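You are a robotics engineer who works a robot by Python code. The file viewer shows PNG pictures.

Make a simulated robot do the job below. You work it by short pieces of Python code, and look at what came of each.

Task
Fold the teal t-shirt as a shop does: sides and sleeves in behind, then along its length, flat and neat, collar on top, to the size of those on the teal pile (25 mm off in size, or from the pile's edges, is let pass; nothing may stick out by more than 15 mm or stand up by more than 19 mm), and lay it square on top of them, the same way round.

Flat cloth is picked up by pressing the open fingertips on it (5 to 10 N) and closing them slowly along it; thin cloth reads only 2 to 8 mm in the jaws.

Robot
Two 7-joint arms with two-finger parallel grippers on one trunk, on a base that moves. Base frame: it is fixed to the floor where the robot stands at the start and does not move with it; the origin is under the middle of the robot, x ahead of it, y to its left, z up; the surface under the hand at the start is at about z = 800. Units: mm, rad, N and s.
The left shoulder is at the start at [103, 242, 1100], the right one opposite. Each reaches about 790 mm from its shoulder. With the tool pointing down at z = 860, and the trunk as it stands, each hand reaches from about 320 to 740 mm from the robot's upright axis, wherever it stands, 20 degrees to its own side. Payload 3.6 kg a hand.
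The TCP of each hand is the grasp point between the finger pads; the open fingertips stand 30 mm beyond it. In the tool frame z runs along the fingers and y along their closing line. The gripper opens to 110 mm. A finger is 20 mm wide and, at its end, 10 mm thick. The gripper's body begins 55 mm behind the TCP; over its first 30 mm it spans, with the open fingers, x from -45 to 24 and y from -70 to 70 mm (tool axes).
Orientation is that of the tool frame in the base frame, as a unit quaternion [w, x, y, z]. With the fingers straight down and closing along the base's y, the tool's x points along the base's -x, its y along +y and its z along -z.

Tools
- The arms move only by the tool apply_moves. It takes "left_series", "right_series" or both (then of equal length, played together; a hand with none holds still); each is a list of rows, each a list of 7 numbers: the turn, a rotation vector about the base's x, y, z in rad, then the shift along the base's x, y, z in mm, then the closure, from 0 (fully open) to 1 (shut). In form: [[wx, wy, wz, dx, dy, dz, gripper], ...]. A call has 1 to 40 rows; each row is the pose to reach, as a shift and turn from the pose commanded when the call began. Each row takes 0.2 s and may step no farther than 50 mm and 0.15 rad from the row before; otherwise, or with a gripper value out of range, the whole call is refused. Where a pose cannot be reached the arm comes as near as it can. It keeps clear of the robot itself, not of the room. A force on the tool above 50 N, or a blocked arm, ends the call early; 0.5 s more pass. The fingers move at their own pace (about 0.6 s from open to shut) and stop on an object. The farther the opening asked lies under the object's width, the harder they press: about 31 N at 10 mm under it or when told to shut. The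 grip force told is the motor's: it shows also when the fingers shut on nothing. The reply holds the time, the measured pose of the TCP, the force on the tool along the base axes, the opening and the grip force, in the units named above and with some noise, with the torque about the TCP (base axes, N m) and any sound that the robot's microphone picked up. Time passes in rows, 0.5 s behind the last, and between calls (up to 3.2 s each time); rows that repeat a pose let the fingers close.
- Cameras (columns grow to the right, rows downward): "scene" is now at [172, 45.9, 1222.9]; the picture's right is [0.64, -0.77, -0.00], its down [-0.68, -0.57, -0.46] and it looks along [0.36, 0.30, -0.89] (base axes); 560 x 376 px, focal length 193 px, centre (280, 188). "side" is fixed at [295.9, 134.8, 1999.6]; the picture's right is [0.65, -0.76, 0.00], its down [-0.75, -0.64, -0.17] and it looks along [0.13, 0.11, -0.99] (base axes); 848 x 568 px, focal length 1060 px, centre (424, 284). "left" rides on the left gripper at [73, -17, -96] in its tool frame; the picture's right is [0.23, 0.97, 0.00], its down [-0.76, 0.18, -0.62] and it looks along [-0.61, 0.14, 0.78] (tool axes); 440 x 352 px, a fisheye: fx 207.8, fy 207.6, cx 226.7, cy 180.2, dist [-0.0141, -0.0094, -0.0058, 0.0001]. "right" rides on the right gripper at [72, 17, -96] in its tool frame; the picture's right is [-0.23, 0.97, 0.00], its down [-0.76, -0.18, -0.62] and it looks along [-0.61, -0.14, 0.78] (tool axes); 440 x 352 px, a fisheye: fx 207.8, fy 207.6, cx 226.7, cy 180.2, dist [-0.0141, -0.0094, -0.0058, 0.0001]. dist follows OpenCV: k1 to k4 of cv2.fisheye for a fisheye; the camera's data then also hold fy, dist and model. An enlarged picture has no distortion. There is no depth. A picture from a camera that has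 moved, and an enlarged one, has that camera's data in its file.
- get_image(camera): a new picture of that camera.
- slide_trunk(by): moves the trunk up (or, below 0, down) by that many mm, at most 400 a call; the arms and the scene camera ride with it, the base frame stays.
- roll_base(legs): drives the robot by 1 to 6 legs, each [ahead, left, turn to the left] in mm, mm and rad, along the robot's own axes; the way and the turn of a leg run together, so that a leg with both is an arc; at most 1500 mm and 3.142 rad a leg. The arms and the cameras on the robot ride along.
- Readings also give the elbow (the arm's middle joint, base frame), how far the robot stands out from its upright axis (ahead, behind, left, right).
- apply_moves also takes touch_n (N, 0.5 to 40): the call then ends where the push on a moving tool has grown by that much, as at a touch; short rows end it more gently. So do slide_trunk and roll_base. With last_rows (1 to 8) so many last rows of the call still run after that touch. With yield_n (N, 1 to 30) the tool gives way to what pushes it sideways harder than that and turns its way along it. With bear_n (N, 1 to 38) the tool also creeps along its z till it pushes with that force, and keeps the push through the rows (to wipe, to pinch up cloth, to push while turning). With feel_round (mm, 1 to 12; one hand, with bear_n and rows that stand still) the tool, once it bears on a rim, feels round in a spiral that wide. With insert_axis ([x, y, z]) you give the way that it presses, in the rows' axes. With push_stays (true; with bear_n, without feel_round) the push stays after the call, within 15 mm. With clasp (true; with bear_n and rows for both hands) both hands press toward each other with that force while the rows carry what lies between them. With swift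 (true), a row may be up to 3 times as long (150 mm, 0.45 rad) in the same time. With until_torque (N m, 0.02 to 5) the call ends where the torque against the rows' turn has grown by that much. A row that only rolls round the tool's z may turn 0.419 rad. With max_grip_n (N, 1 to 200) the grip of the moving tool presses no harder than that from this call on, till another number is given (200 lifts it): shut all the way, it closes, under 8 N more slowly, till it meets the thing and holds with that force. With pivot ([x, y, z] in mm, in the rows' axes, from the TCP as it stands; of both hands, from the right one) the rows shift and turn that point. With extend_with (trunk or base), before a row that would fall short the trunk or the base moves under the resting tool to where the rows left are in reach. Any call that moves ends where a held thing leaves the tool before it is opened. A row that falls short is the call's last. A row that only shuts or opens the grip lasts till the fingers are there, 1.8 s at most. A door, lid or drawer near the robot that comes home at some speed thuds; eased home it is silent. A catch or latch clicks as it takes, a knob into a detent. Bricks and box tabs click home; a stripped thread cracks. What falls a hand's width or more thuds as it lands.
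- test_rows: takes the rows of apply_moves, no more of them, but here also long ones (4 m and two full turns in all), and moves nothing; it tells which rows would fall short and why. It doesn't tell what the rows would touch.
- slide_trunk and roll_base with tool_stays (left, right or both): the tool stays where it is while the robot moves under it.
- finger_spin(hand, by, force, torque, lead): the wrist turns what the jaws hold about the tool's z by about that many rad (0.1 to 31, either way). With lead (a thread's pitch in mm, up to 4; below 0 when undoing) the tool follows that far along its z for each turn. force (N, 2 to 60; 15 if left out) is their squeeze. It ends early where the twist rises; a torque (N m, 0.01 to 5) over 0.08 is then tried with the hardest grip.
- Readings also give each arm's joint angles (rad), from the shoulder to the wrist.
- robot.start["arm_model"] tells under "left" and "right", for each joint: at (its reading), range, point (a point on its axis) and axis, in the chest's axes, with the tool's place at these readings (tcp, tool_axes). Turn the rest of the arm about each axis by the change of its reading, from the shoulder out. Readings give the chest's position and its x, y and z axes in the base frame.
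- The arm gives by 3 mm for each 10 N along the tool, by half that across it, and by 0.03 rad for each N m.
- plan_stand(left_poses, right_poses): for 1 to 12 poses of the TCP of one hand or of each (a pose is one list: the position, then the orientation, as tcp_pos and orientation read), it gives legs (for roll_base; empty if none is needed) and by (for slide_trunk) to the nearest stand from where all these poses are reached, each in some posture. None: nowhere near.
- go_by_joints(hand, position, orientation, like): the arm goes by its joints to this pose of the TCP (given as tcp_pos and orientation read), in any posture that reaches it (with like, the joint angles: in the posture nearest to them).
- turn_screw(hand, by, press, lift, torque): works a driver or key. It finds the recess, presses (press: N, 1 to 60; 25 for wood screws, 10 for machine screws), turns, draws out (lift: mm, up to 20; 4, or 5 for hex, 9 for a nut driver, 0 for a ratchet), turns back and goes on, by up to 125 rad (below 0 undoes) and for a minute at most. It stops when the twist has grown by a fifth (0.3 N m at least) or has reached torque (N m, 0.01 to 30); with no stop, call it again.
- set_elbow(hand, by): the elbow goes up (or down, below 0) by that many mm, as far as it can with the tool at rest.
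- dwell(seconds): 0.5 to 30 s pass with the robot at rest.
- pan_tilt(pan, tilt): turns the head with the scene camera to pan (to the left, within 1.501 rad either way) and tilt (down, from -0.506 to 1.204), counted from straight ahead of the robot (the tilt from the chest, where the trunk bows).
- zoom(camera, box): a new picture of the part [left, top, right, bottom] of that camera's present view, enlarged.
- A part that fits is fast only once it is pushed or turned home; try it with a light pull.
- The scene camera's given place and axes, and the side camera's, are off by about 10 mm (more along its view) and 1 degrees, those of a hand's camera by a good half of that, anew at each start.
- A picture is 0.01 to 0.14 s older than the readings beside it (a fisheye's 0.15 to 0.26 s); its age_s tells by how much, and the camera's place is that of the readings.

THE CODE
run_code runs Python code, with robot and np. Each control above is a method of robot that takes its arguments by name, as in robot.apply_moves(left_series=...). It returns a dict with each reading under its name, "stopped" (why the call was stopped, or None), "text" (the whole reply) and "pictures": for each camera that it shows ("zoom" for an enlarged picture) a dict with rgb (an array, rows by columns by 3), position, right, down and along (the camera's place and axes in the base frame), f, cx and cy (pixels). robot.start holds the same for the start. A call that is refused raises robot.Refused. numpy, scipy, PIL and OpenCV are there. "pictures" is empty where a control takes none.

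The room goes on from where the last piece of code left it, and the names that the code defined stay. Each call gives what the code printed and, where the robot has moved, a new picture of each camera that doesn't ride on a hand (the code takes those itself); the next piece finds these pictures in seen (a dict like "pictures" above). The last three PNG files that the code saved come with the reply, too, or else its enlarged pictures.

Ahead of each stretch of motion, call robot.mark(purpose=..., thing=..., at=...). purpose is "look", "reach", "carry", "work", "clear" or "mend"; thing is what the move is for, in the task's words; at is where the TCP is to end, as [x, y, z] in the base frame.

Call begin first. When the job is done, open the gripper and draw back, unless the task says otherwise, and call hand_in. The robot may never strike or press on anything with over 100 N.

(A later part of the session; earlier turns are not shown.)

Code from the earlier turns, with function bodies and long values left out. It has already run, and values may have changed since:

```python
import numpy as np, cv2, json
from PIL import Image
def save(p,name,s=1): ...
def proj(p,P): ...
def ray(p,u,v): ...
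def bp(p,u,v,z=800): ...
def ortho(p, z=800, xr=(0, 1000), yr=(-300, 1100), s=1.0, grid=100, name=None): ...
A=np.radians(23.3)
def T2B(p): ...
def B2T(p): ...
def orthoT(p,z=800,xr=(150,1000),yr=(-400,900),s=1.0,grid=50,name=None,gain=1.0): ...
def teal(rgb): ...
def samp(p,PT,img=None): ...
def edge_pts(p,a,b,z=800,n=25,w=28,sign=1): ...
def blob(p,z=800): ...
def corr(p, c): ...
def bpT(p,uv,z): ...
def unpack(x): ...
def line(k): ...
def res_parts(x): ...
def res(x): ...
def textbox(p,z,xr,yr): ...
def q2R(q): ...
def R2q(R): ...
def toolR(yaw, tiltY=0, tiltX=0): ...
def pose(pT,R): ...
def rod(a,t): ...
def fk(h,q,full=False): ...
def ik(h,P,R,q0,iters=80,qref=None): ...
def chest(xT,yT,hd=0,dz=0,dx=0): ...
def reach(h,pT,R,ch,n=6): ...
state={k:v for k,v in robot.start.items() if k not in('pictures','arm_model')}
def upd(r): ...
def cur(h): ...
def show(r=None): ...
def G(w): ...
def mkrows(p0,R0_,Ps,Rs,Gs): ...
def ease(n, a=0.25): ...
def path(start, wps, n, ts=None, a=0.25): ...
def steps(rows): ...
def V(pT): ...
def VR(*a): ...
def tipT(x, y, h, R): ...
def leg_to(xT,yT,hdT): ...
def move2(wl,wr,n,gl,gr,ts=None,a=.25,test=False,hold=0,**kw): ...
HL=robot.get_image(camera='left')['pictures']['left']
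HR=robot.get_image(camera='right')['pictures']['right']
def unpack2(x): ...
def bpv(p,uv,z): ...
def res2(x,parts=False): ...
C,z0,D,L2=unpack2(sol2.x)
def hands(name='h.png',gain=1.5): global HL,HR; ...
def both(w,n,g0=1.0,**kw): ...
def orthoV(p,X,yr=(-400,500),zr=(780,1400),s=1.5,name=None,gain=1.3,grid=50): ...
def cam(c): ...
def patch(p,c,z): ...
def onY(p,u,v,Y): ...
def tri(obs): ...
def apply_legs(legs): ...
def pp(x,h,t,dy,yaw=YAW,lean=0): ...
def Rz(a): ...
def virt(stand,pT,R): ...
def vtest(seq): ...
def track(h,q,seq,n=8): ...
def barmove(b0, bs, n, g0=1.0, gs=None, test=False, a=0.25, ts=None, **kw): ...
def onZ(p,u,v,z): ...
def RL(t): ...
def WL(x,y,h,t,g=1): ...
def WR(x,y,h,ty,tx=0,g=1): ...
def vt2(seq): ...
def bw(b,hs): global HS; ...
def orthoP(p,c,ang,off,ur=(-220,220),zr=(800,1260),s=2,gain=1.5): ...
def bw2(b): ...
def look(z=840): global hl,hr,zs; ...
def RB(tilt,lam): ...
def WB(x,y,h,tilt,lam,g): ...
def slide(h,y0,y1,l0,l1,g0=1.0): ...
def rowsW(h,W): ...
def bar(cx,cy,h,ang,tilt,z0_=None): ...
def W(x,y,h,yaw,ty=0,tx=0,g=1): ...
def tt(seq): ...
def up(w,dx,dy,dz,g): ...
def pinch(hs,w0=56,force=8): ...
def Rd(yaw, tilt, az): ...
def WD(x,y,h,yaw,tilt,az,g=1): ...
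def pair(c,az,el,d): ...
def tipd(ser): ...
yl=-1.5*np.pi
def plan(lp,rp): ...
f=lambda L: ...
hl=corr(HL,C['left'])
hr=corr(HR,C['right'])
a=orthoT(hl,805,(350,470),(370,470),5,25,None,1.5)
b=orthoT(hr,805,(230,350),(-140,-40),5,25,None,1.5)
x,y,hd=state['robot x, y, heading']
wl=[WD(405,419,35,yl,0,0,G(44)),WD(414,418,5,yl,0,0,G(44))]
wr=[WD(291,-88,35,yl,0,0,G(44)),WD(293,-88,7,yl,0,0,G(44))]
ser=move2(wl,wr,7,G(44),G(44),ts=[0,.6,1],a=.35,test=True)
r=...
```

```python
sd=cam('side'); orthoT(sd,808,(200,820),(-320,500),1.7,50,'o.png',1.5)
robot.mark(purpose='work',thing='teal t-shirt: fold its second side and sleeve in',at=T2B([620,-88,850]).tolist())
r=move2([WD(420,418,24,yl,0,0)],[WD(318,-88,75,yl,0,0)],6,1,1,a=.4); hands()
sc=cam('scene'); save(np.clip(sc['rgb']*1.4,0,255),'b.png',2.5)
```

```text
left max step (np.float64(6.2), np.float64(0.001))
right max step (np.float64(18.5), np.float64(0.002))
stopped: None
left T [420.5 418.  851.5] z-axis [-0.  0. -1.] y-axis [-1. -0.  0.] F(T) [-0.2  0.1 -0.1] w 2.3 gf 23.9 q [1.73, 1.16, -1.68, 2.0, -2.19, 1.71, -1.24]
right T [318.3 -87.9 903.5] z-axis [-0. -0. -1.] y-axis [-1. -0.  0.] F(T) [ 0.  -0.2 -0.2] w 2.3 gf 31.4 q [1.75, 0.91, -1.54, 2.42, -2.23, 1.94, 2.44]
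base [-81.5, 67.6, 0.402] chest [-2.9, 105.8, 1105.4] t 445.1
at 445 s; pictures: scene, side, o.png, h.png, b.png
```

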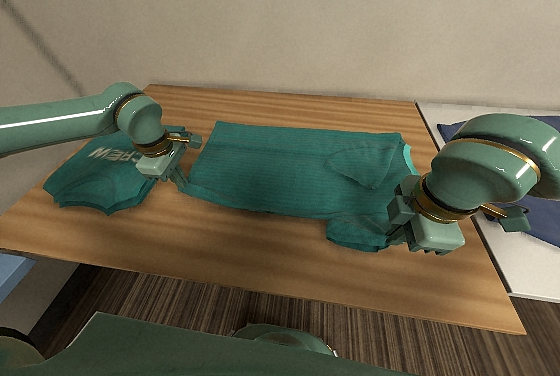

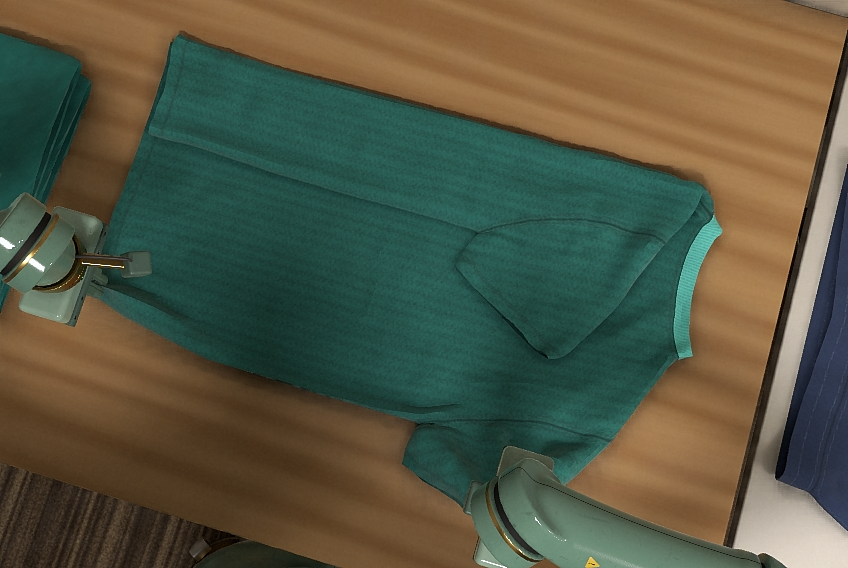

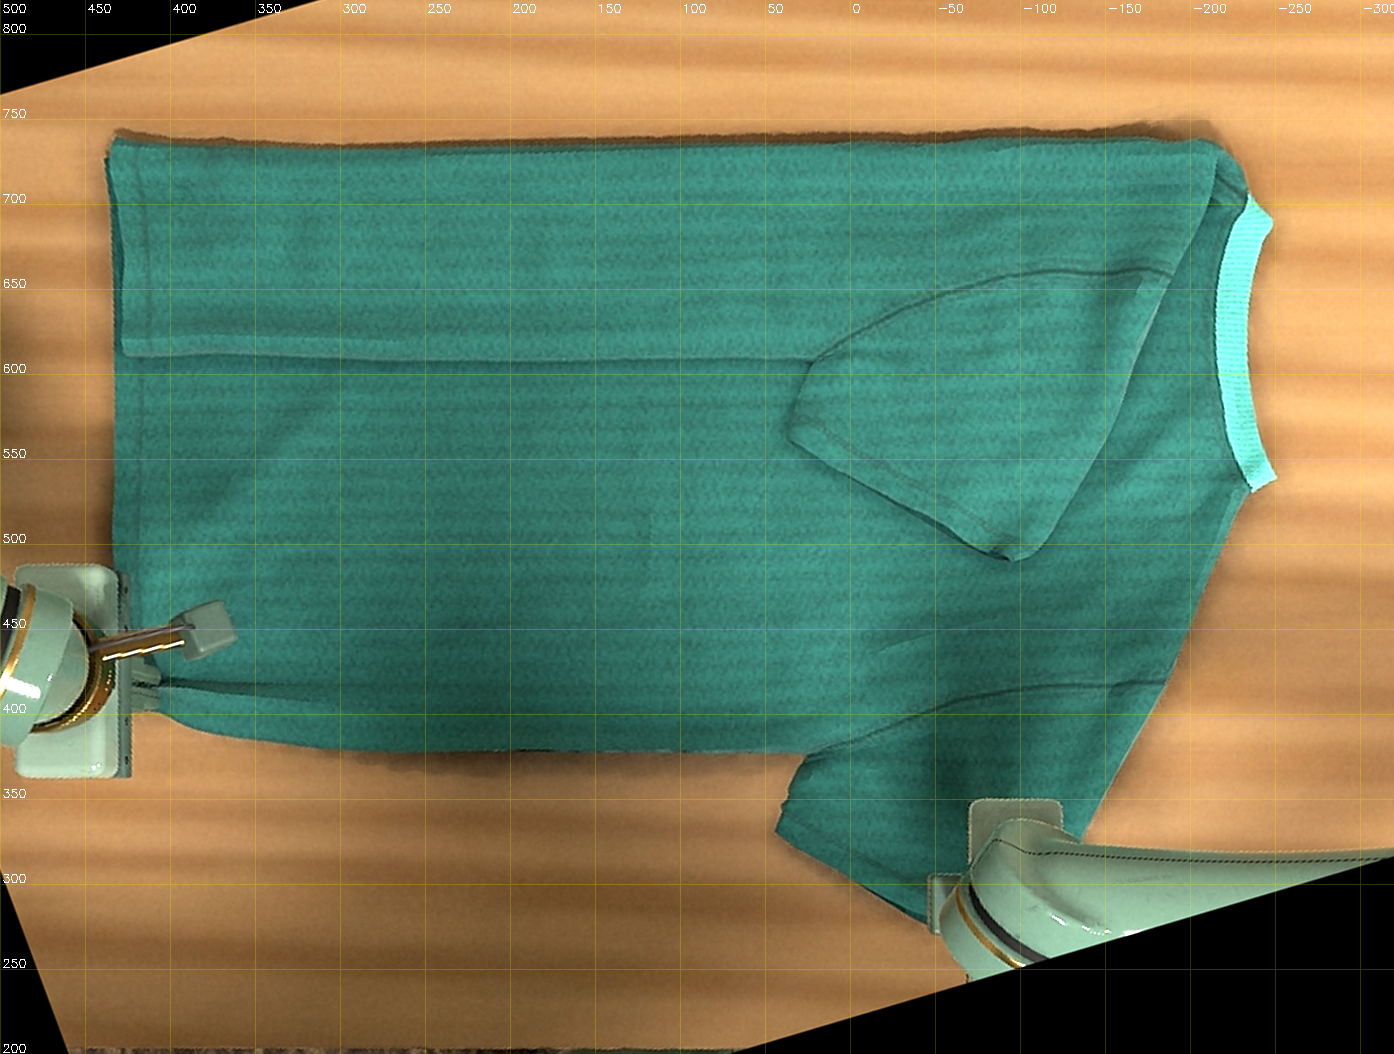

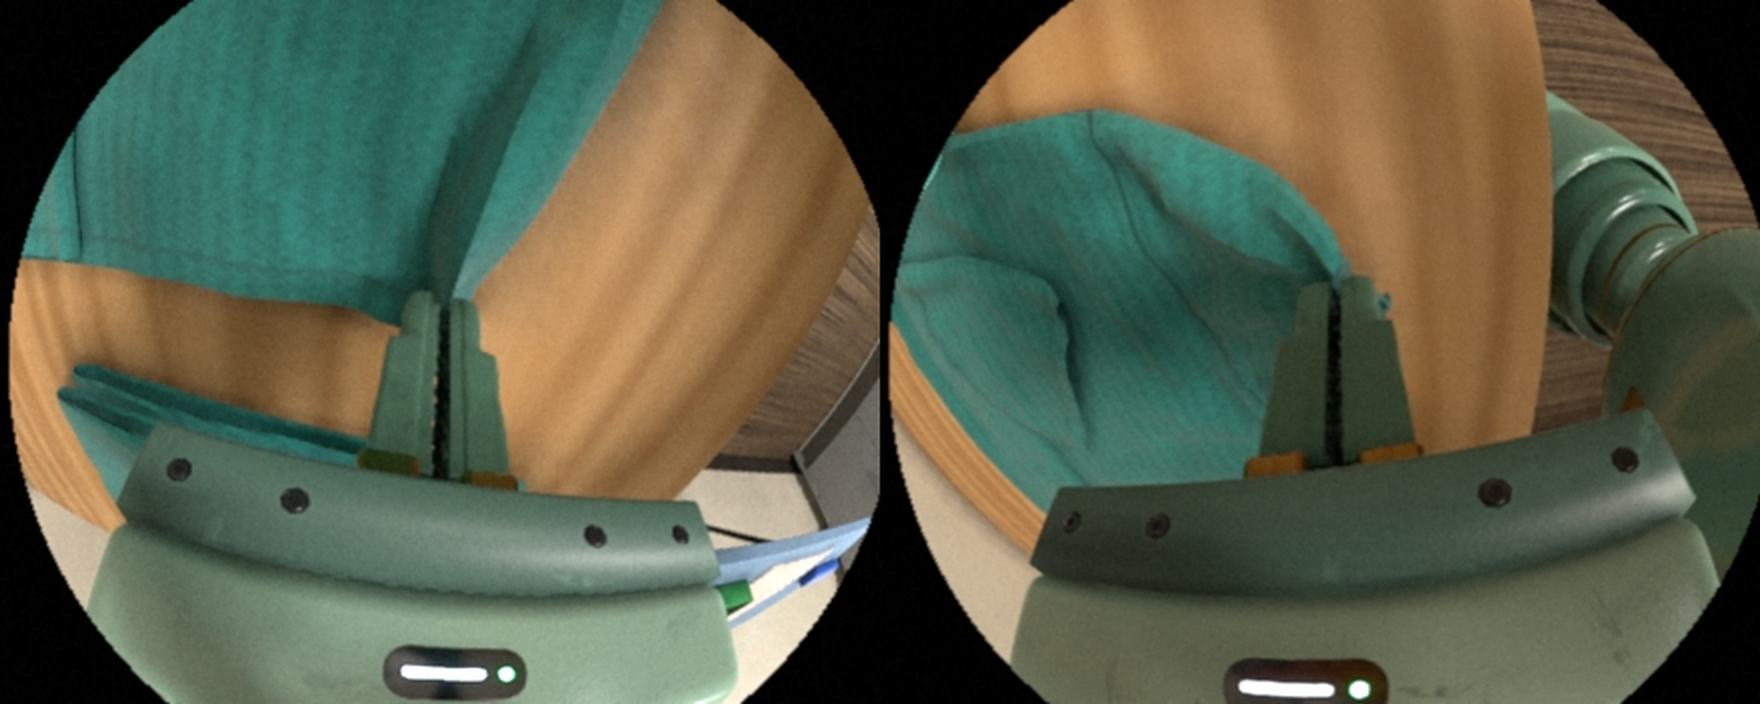

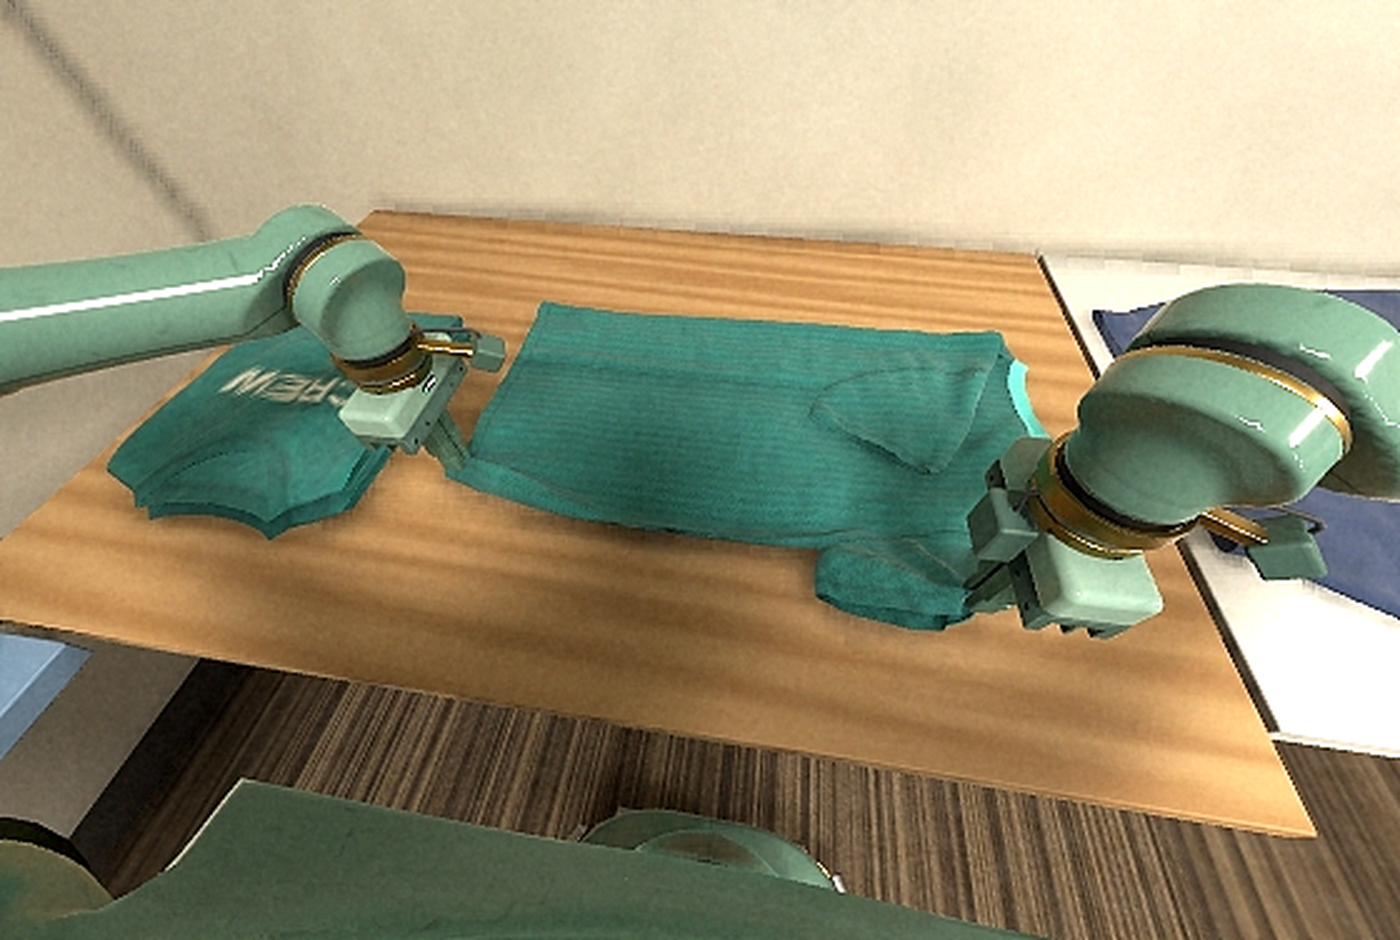

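```python
wl=[WD(437,419,42,yl,-0.08,0),WD(462,420,52,yl,-0.2,0),WD(482,420,42,yl,-0.35,0),WD(492,420,22,yl,-0.45,0)]
wr=[WD(375,-87,135,yl,0,0),WD(464,-86,160,yl,0,0),WD(555,-86,125,yl,0,0),WD(608,-86,36,yl,0,0)]
ser=move2(wl,wr,18,1,1,ts=[0,.22,.47,.73,1],test=True)
if 'every row' in robot.test_rows(**ser)['text']:
    r=robot.apply_moves(**ser); show(r); hands()
    sc=cam('scene'); save(np.clip(sc['rgb']*1.4,0,255),'b.png',2.5)
    sd=cam('side'); orthoT(sd,810,(350,820),(-320,500),1.9,50,'o.png',1.5)
```

```text
left max step (np.float64(8.7), np.float64(0.039))
right max step (np.float64(27.3), np.float64(0.002))
every row is in reach
stopped: None
left T [504.4 420.1 850.6] z-axis [-0.43 -0.   -0.9 ] y-axis [-0.9  -0.    0.43] F(T) [0.  0.3 0.4] w 2.3 gf 24.3 q [1.8, 0.68, -1.85, 1.13, -1.99, 2.13, -1.88]
right T [607.7 -86.  866.1] z-axis [-0. -0. -1.] y-axis [-1. -0.  0.] F(T) [ 0.1 -0.3 -0.2] w 2.3 gf 30.8 q [1.74, 0.37, -1.62, 0.99, -2.14, 1.79, 1.63]
base [-81.5, 67.6, 0.402] chest [-2.7, 105.8, 1105.4] t 449.4
at 450 s; pictures: scene, side, h.png, b.png, o.png
```

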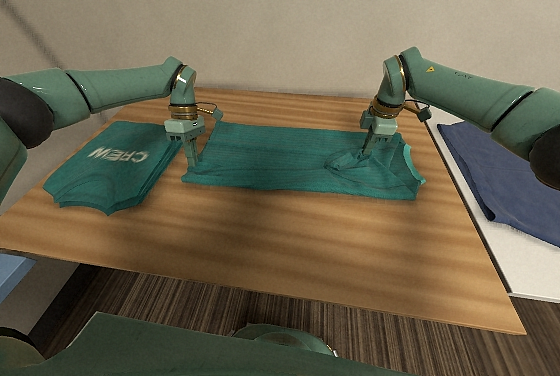

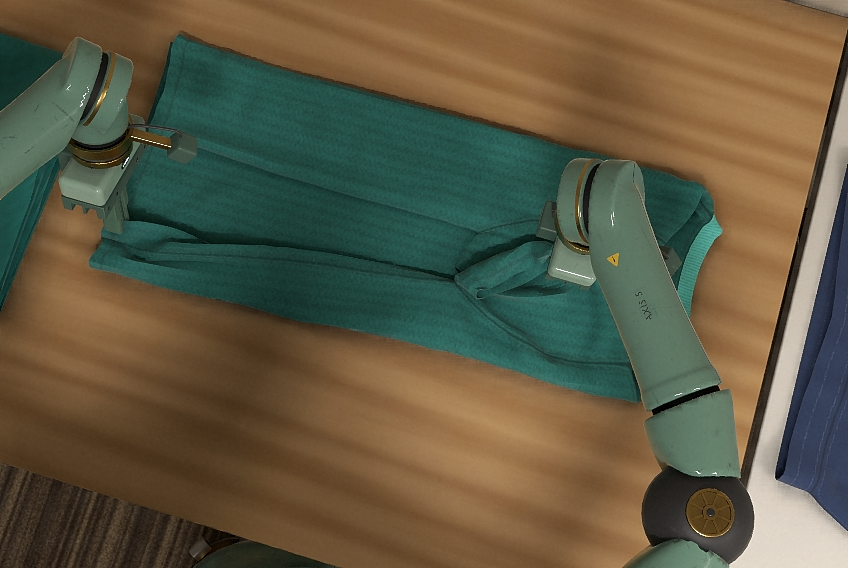

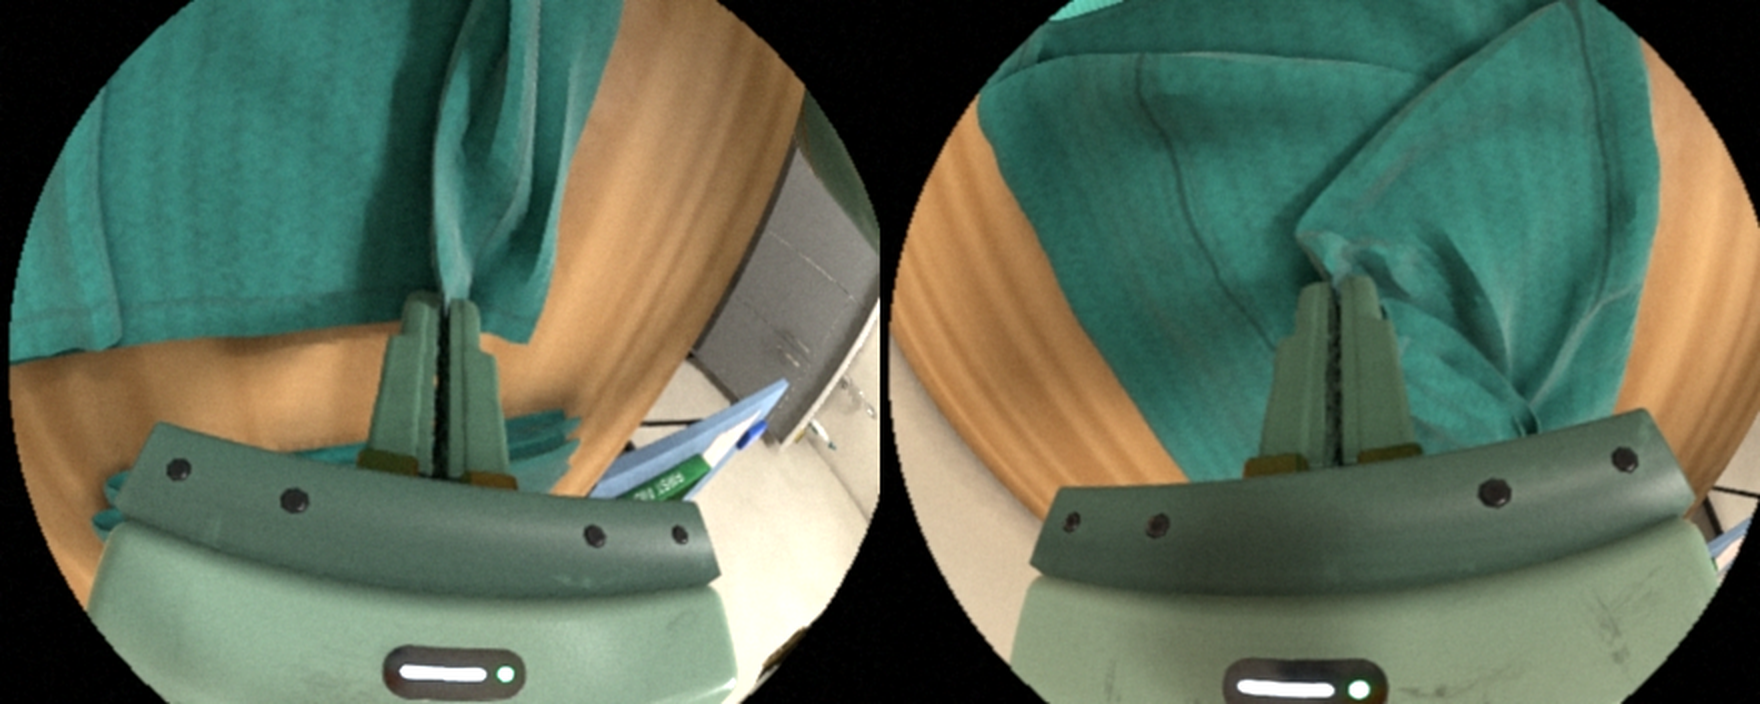

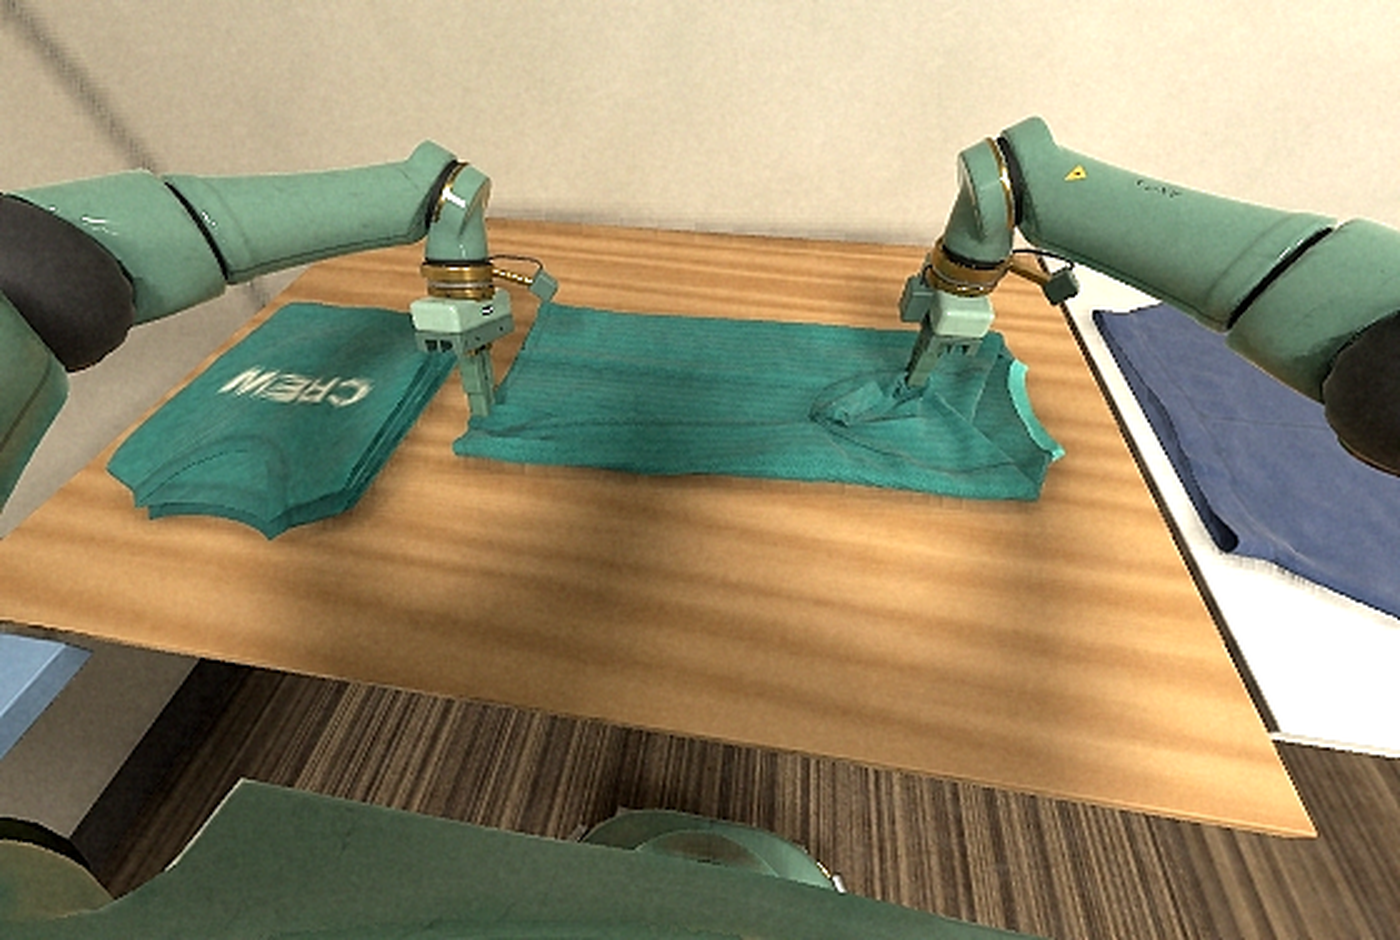

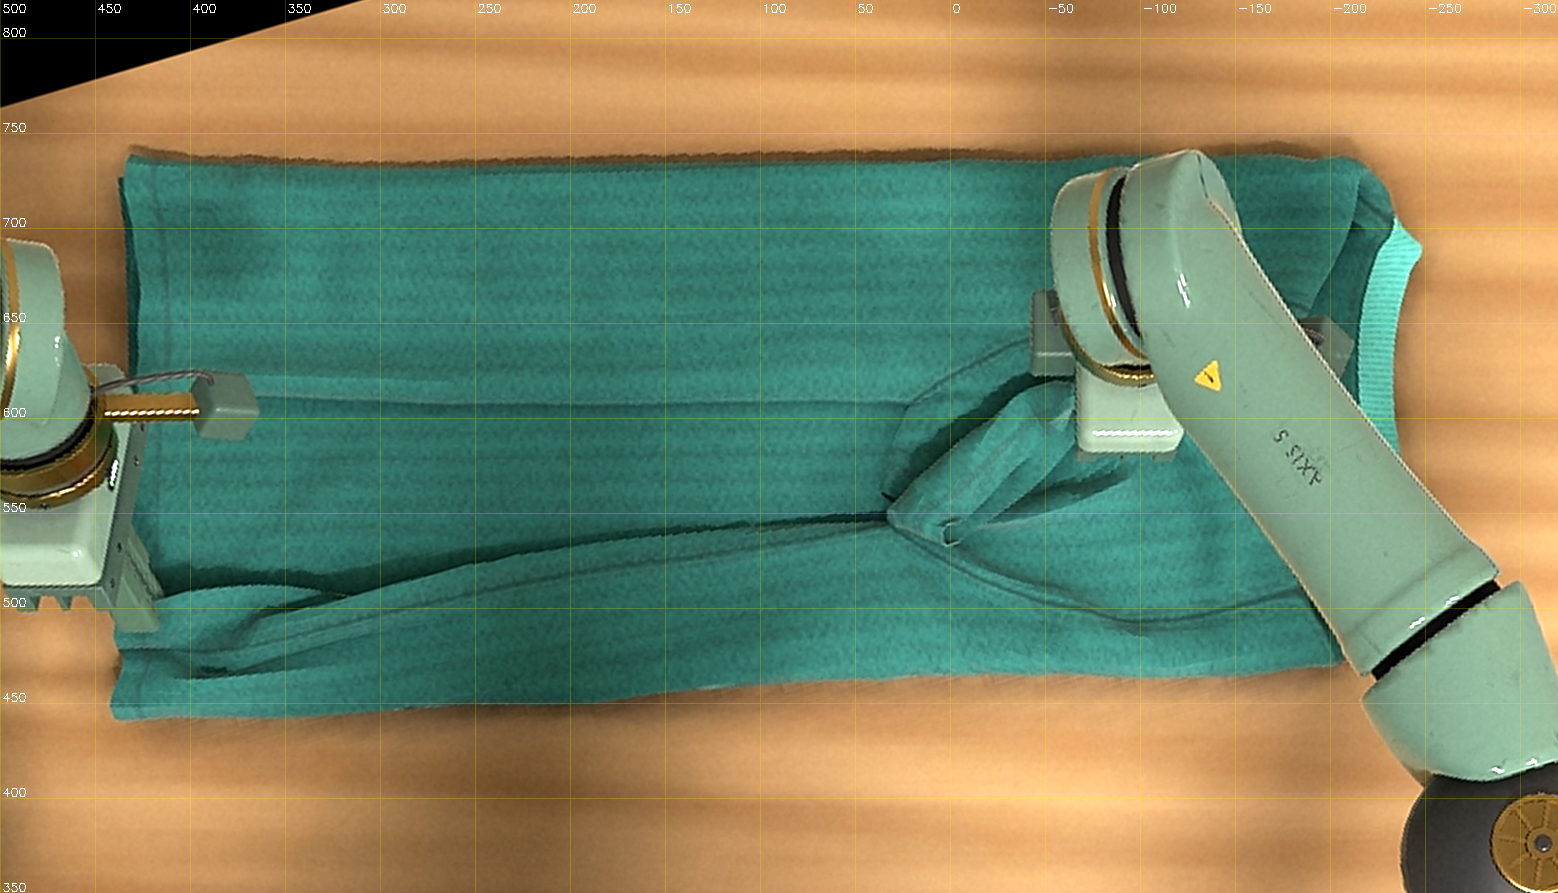

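```python
r=move2([WD(515,421,30,yl,-0.45,0),WD(536,421,20,yl,-0.45,0)],[WD(610,-86,32,yl,0,0),WD(611,-86,28,yl,0,0)],6,1,1,a=.4); hands()
sd=cam('side'); orthoT(sd,810,(350,820),(-320,500),1.9,50,'o.png',1.5);
```

```text
left max step (np.float64(10.7), np.float64(0.002))
right max step (np.float64(1.8), np.float64(0.002))
stopped: None
left T [548.9 421.7 846.9] z-axis [-0.43 -0.   -0.9 ] y-axis [-0.9  -0.    0.43] F(T) [-0.1 -0.1  0.4] w 2.3 gf 24.1 q [1.78, 0.47, -1.92, 0.71, -1.98, 2.18, -2.12]
right T [611.2 -86.  859.2] z-axis [-0. -0. -1.] y-axis [-1.    0.01  0.  ] F(T) [ 0.1 -0.4  0. ] w 2.3 gf 31.1 q [1.73, 0.35, -1.62, 0.96, -2.14, 1.78, 1.63]
base [-81.5, 67.6, 0.402] chest [-2.7, 105.9, 1105.4] t 451.3
at 451 s; pictures: scene, side, h.png, o.png
```

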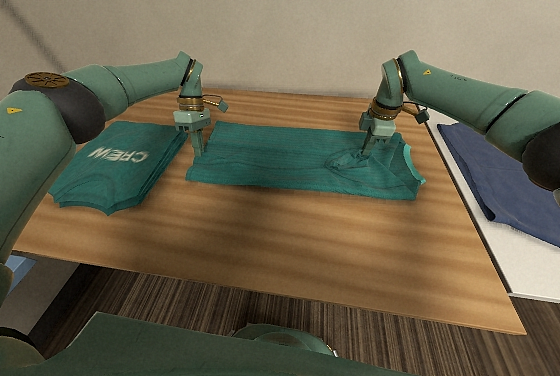

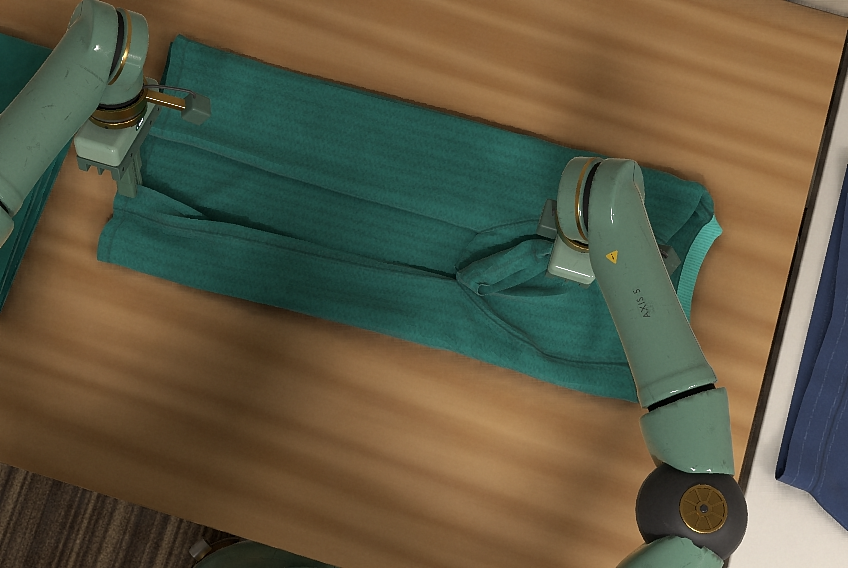

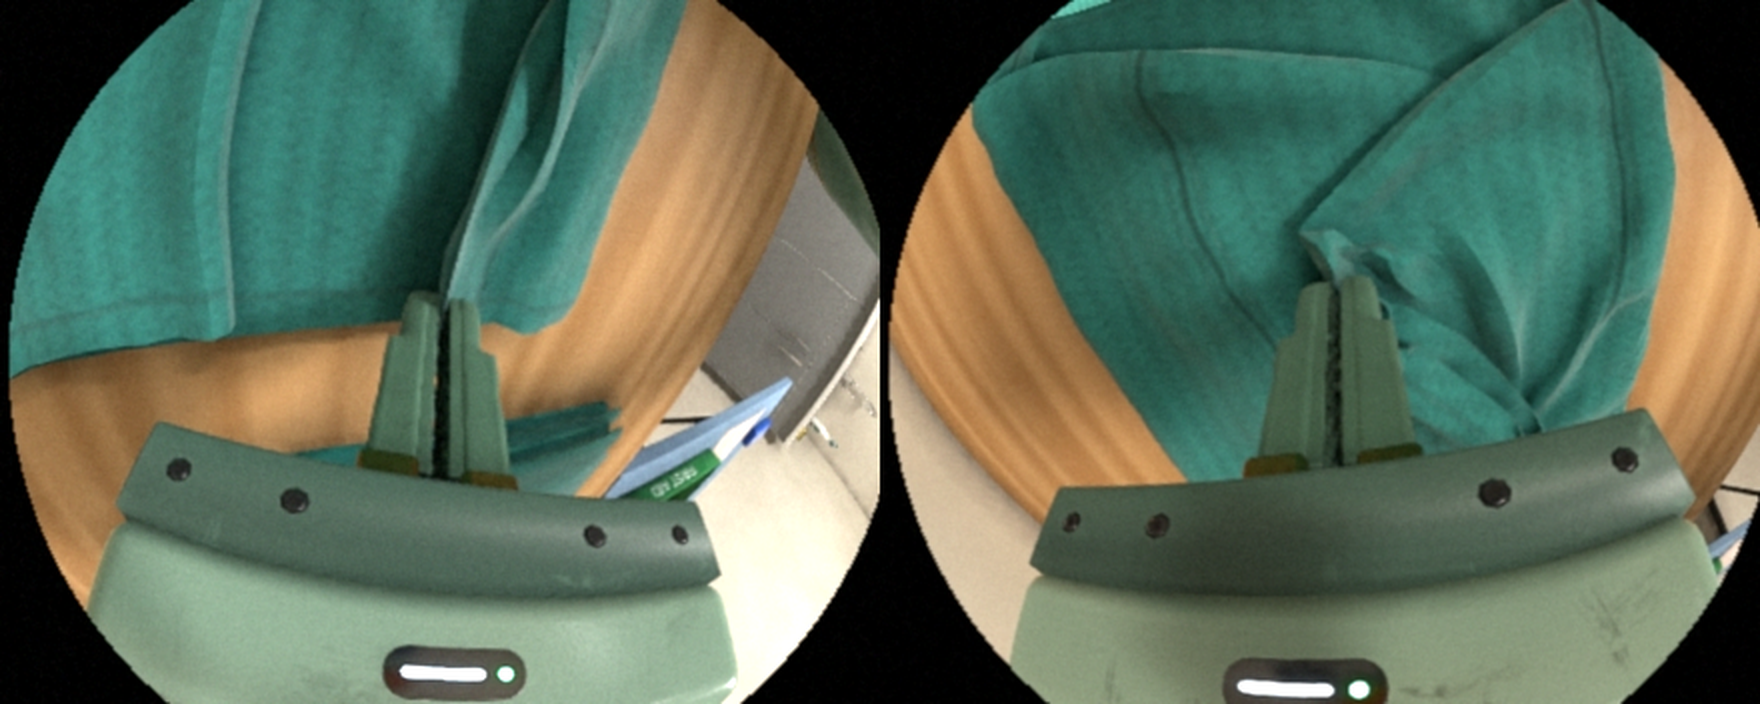

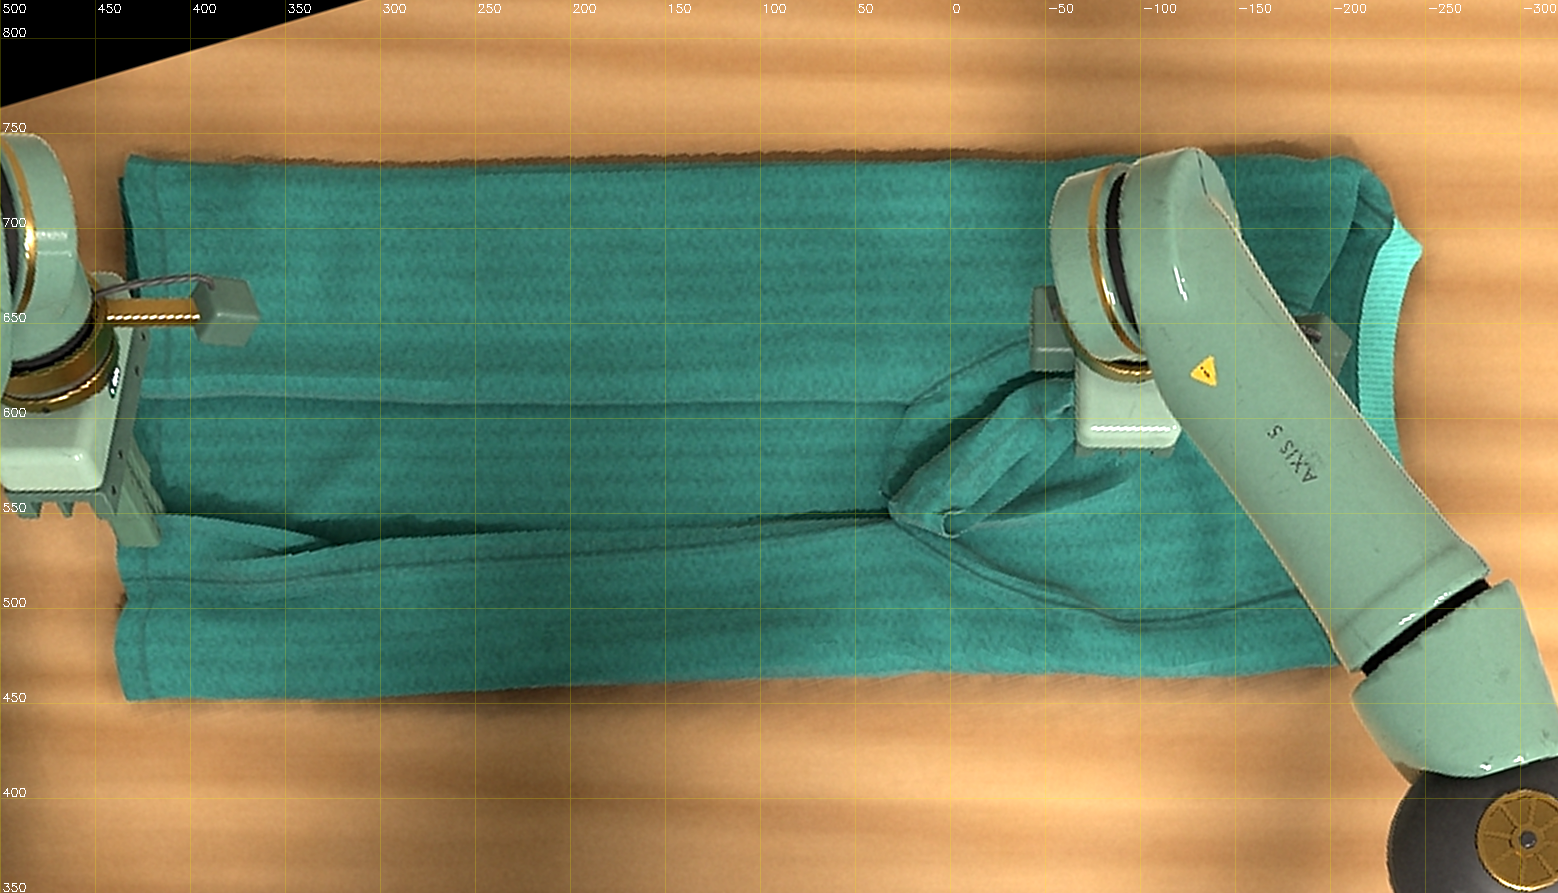

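```python
r=move2([WD(564,421,20,yl,-0.33,0)],None,5,1,1,a=.4); hands()
sd=cam('side'); orthoT(sd,810,(350,820),(-320,500),1.9,50,'o.png',1.5);
```

```text
left max step (np.float64(6.9), np.float64(0.032))
stopped: None
left T [574.8 420.8 850.2] z-axis [-0.33 -0.   -0.94] y-axis [-0.94  0.    0.33] F(T) [-0.1 -0.2  0.2] w 2.3 gf 24.6 q [1.77, 0.43, -1.88, 0.63, -1.97, 2.09, -2.11]
right T [611.3 -86.1 859.2] z-axis [-0. -0. -1.] y-axis [-1.    0.01  0.  ] F(T) [-0.1 -0.3 -0.1] w 2.3 gf 31.0 q [1.73, 0.35, -1.62, 0.96, -2.14, 1.78, 1.63]
base [-81.5, 67.6, 0.402] chest [-2.6, 105.9, 1105.4] t 452.7
at 453 s; pictures: scene, side, h.png, o.png
```

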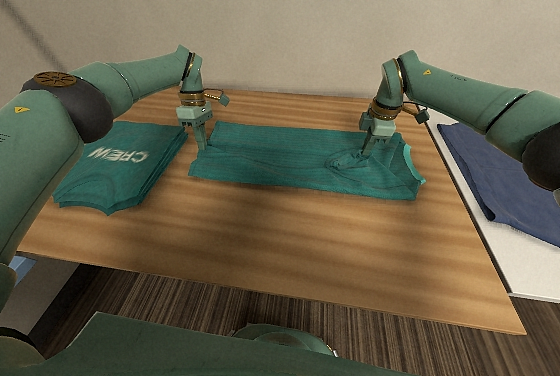

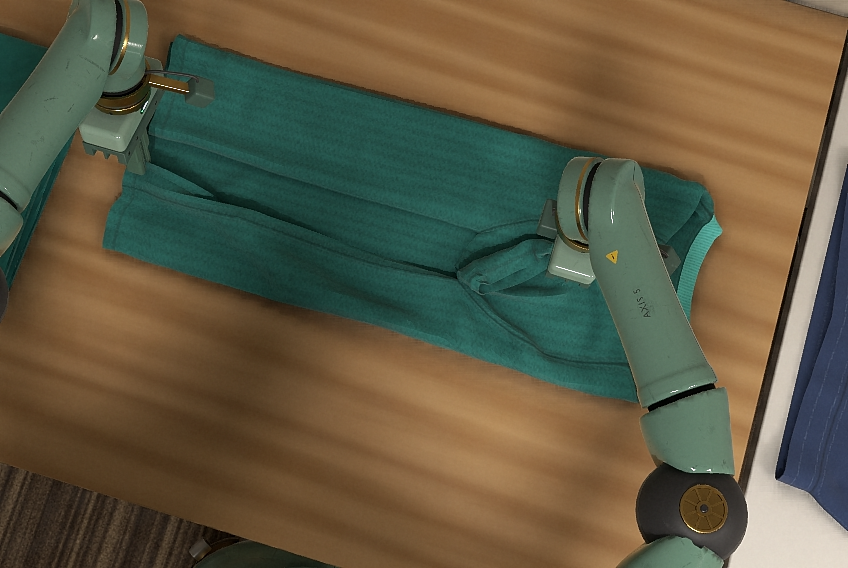

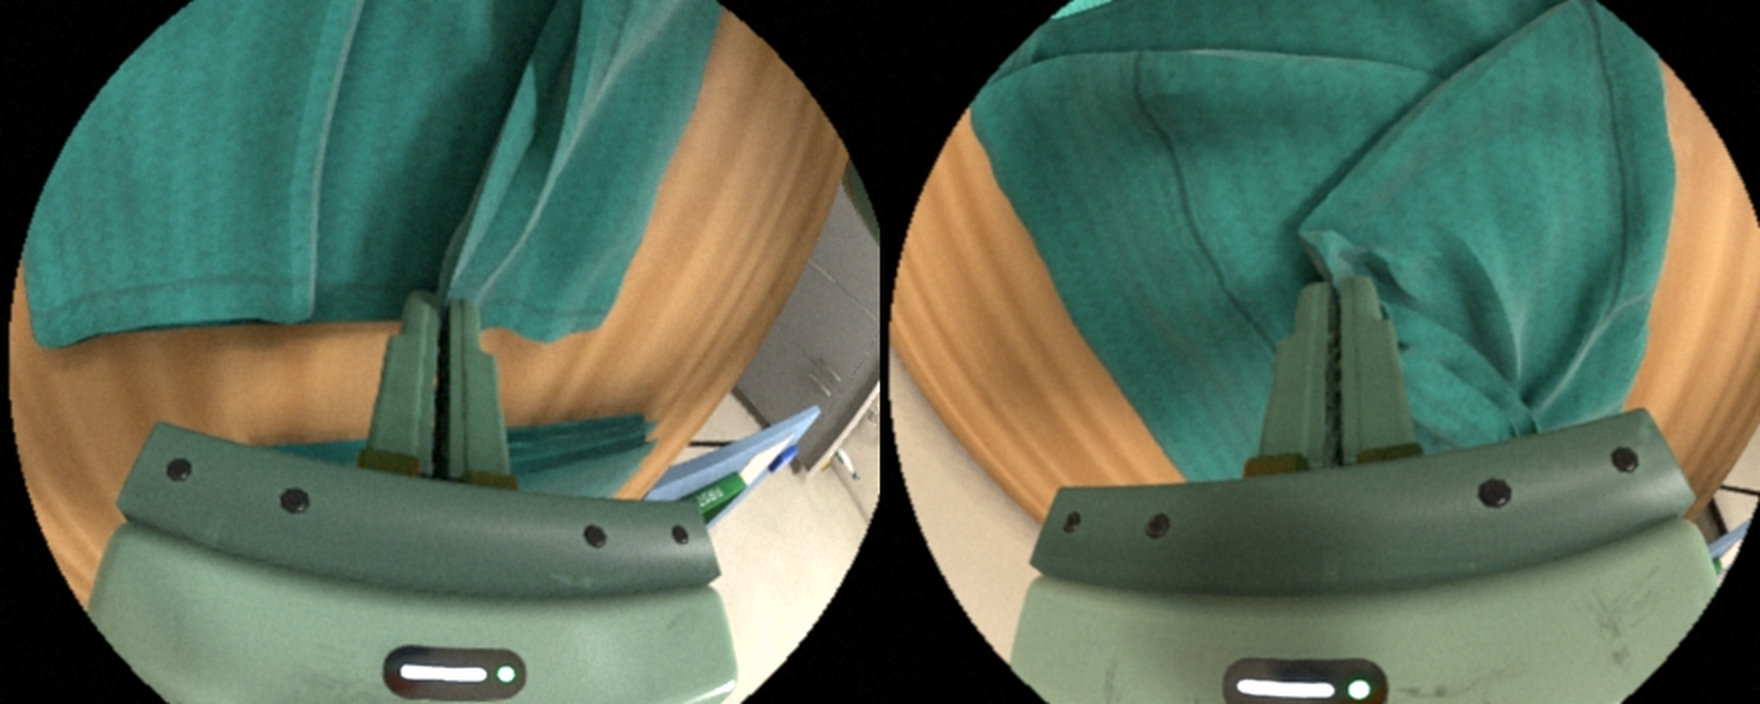

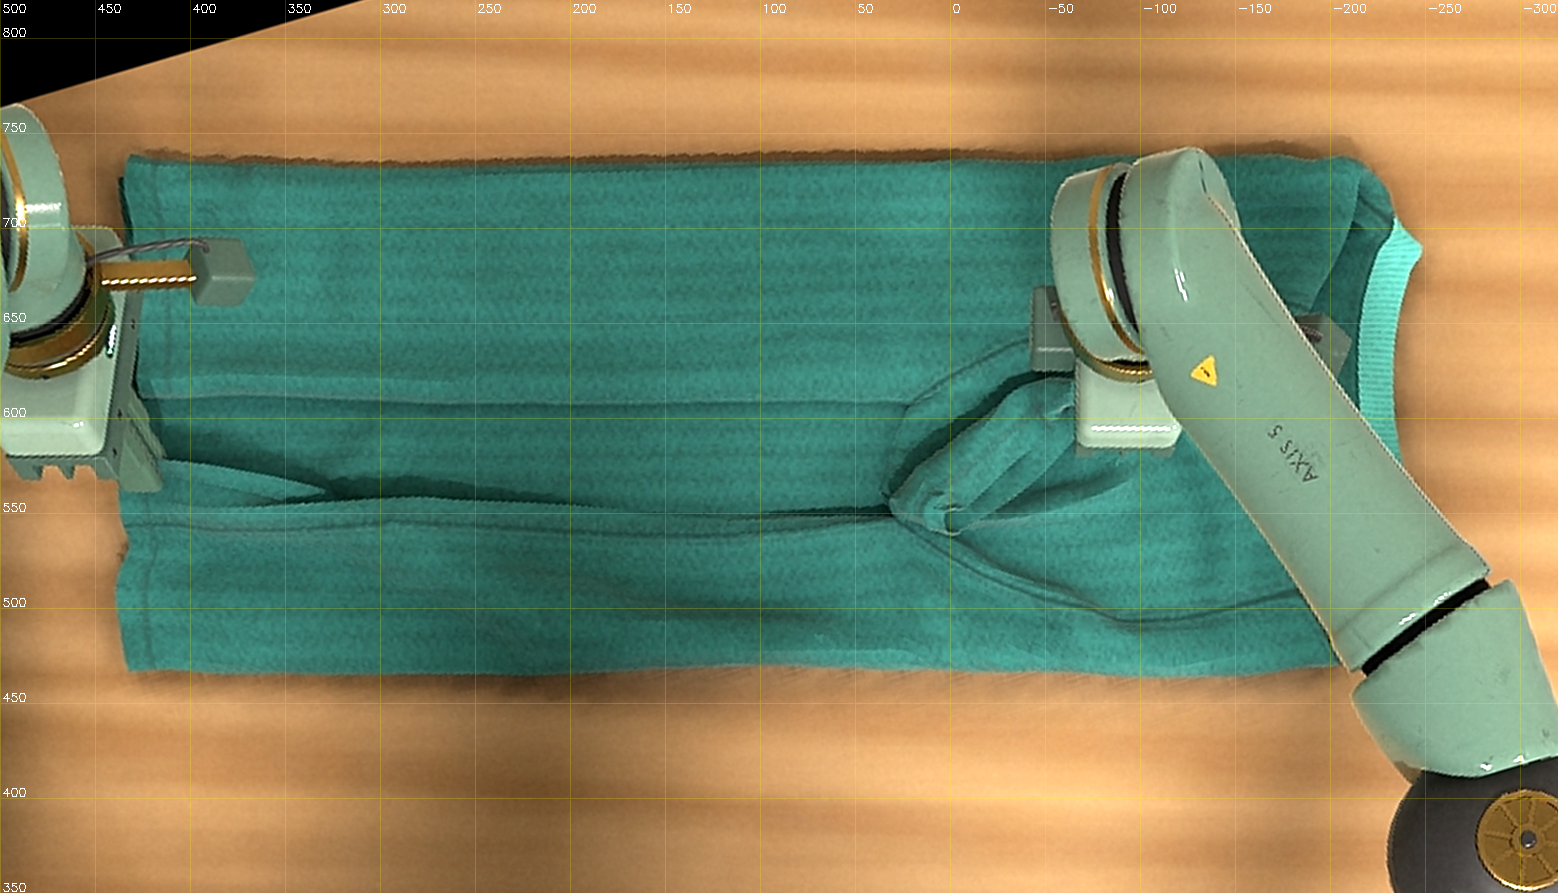

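```python
wl=[WD(566,421,22,yl,-0.3,0,G(24)),WD(585,422,32,yl,-0.2,0,G(36)),WD(600,430,80,yl,0,0,G(44)),WD(600,520,160,yl,0.1,0,G(56))]
wr=[WD(616,-84,28,yl,0.03,0,G(24)),WD(665,-70,32,yl,0.2,0,G(36)),WD(675,-65,85,yl,0.3,0,G(44)),WD(440,-10,170,yl,0.1,0,G(56))]
ser=move2(wl,wr,18,1,1,ts=[0,.14,.36,.54,1],a=.15,test=True)
if 'every row' in robot.test_rows(**ser)['text']:
    robot.mark(purpose='clear',thing='teal t-shirt, second side folded',at=T2B(wr[-1][0]).tolist())
    r=robot.apply_moves(**ser); show(r); hands()
    sc=cam('scene'); save(np.clip(sc['rgb']*1.4,0,255),'b.png',2.5)
    sd=cam('side'); orthoT(sd,810,(350,820),(-320,500),1.9,50,'o.png',1.5)
```

```text
left max step (np.float64(20.9), np.float64(0.069))
right max step (np.float64(49.1), np.float64(0.048))
every row is in reach
stopped: None
left T [596.6 519.6 990.9] z-axis [ 0.1   0.   -0.99] y-axis [-0.99  0.01 -0.1 ] F(T) [-0.3  0.1 -0.2] w 56.9 gf 0.1 q [2.05, 0.82, -1.76, 1.02, -2.05, 1.88, -1.98]
right T [ 436.7   -9.9 1001.4] z-axis [ 0.1   0.   -0.99] y-axis [-0.99 -0.   -0.1 ] F(T) [ 0.1 -0.4 -0.2] w 55.4 gf 0.1 q [1.98, 0.56, -1.49, 1.91, -2.15, 2.04, 2.25]
base [-81.4, 67.6, 0.402] chest [-2.7, 105.9, 1105.4] t 457.0
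at 457 s; pictures: scene, side, h.png, b.png, o.png
```

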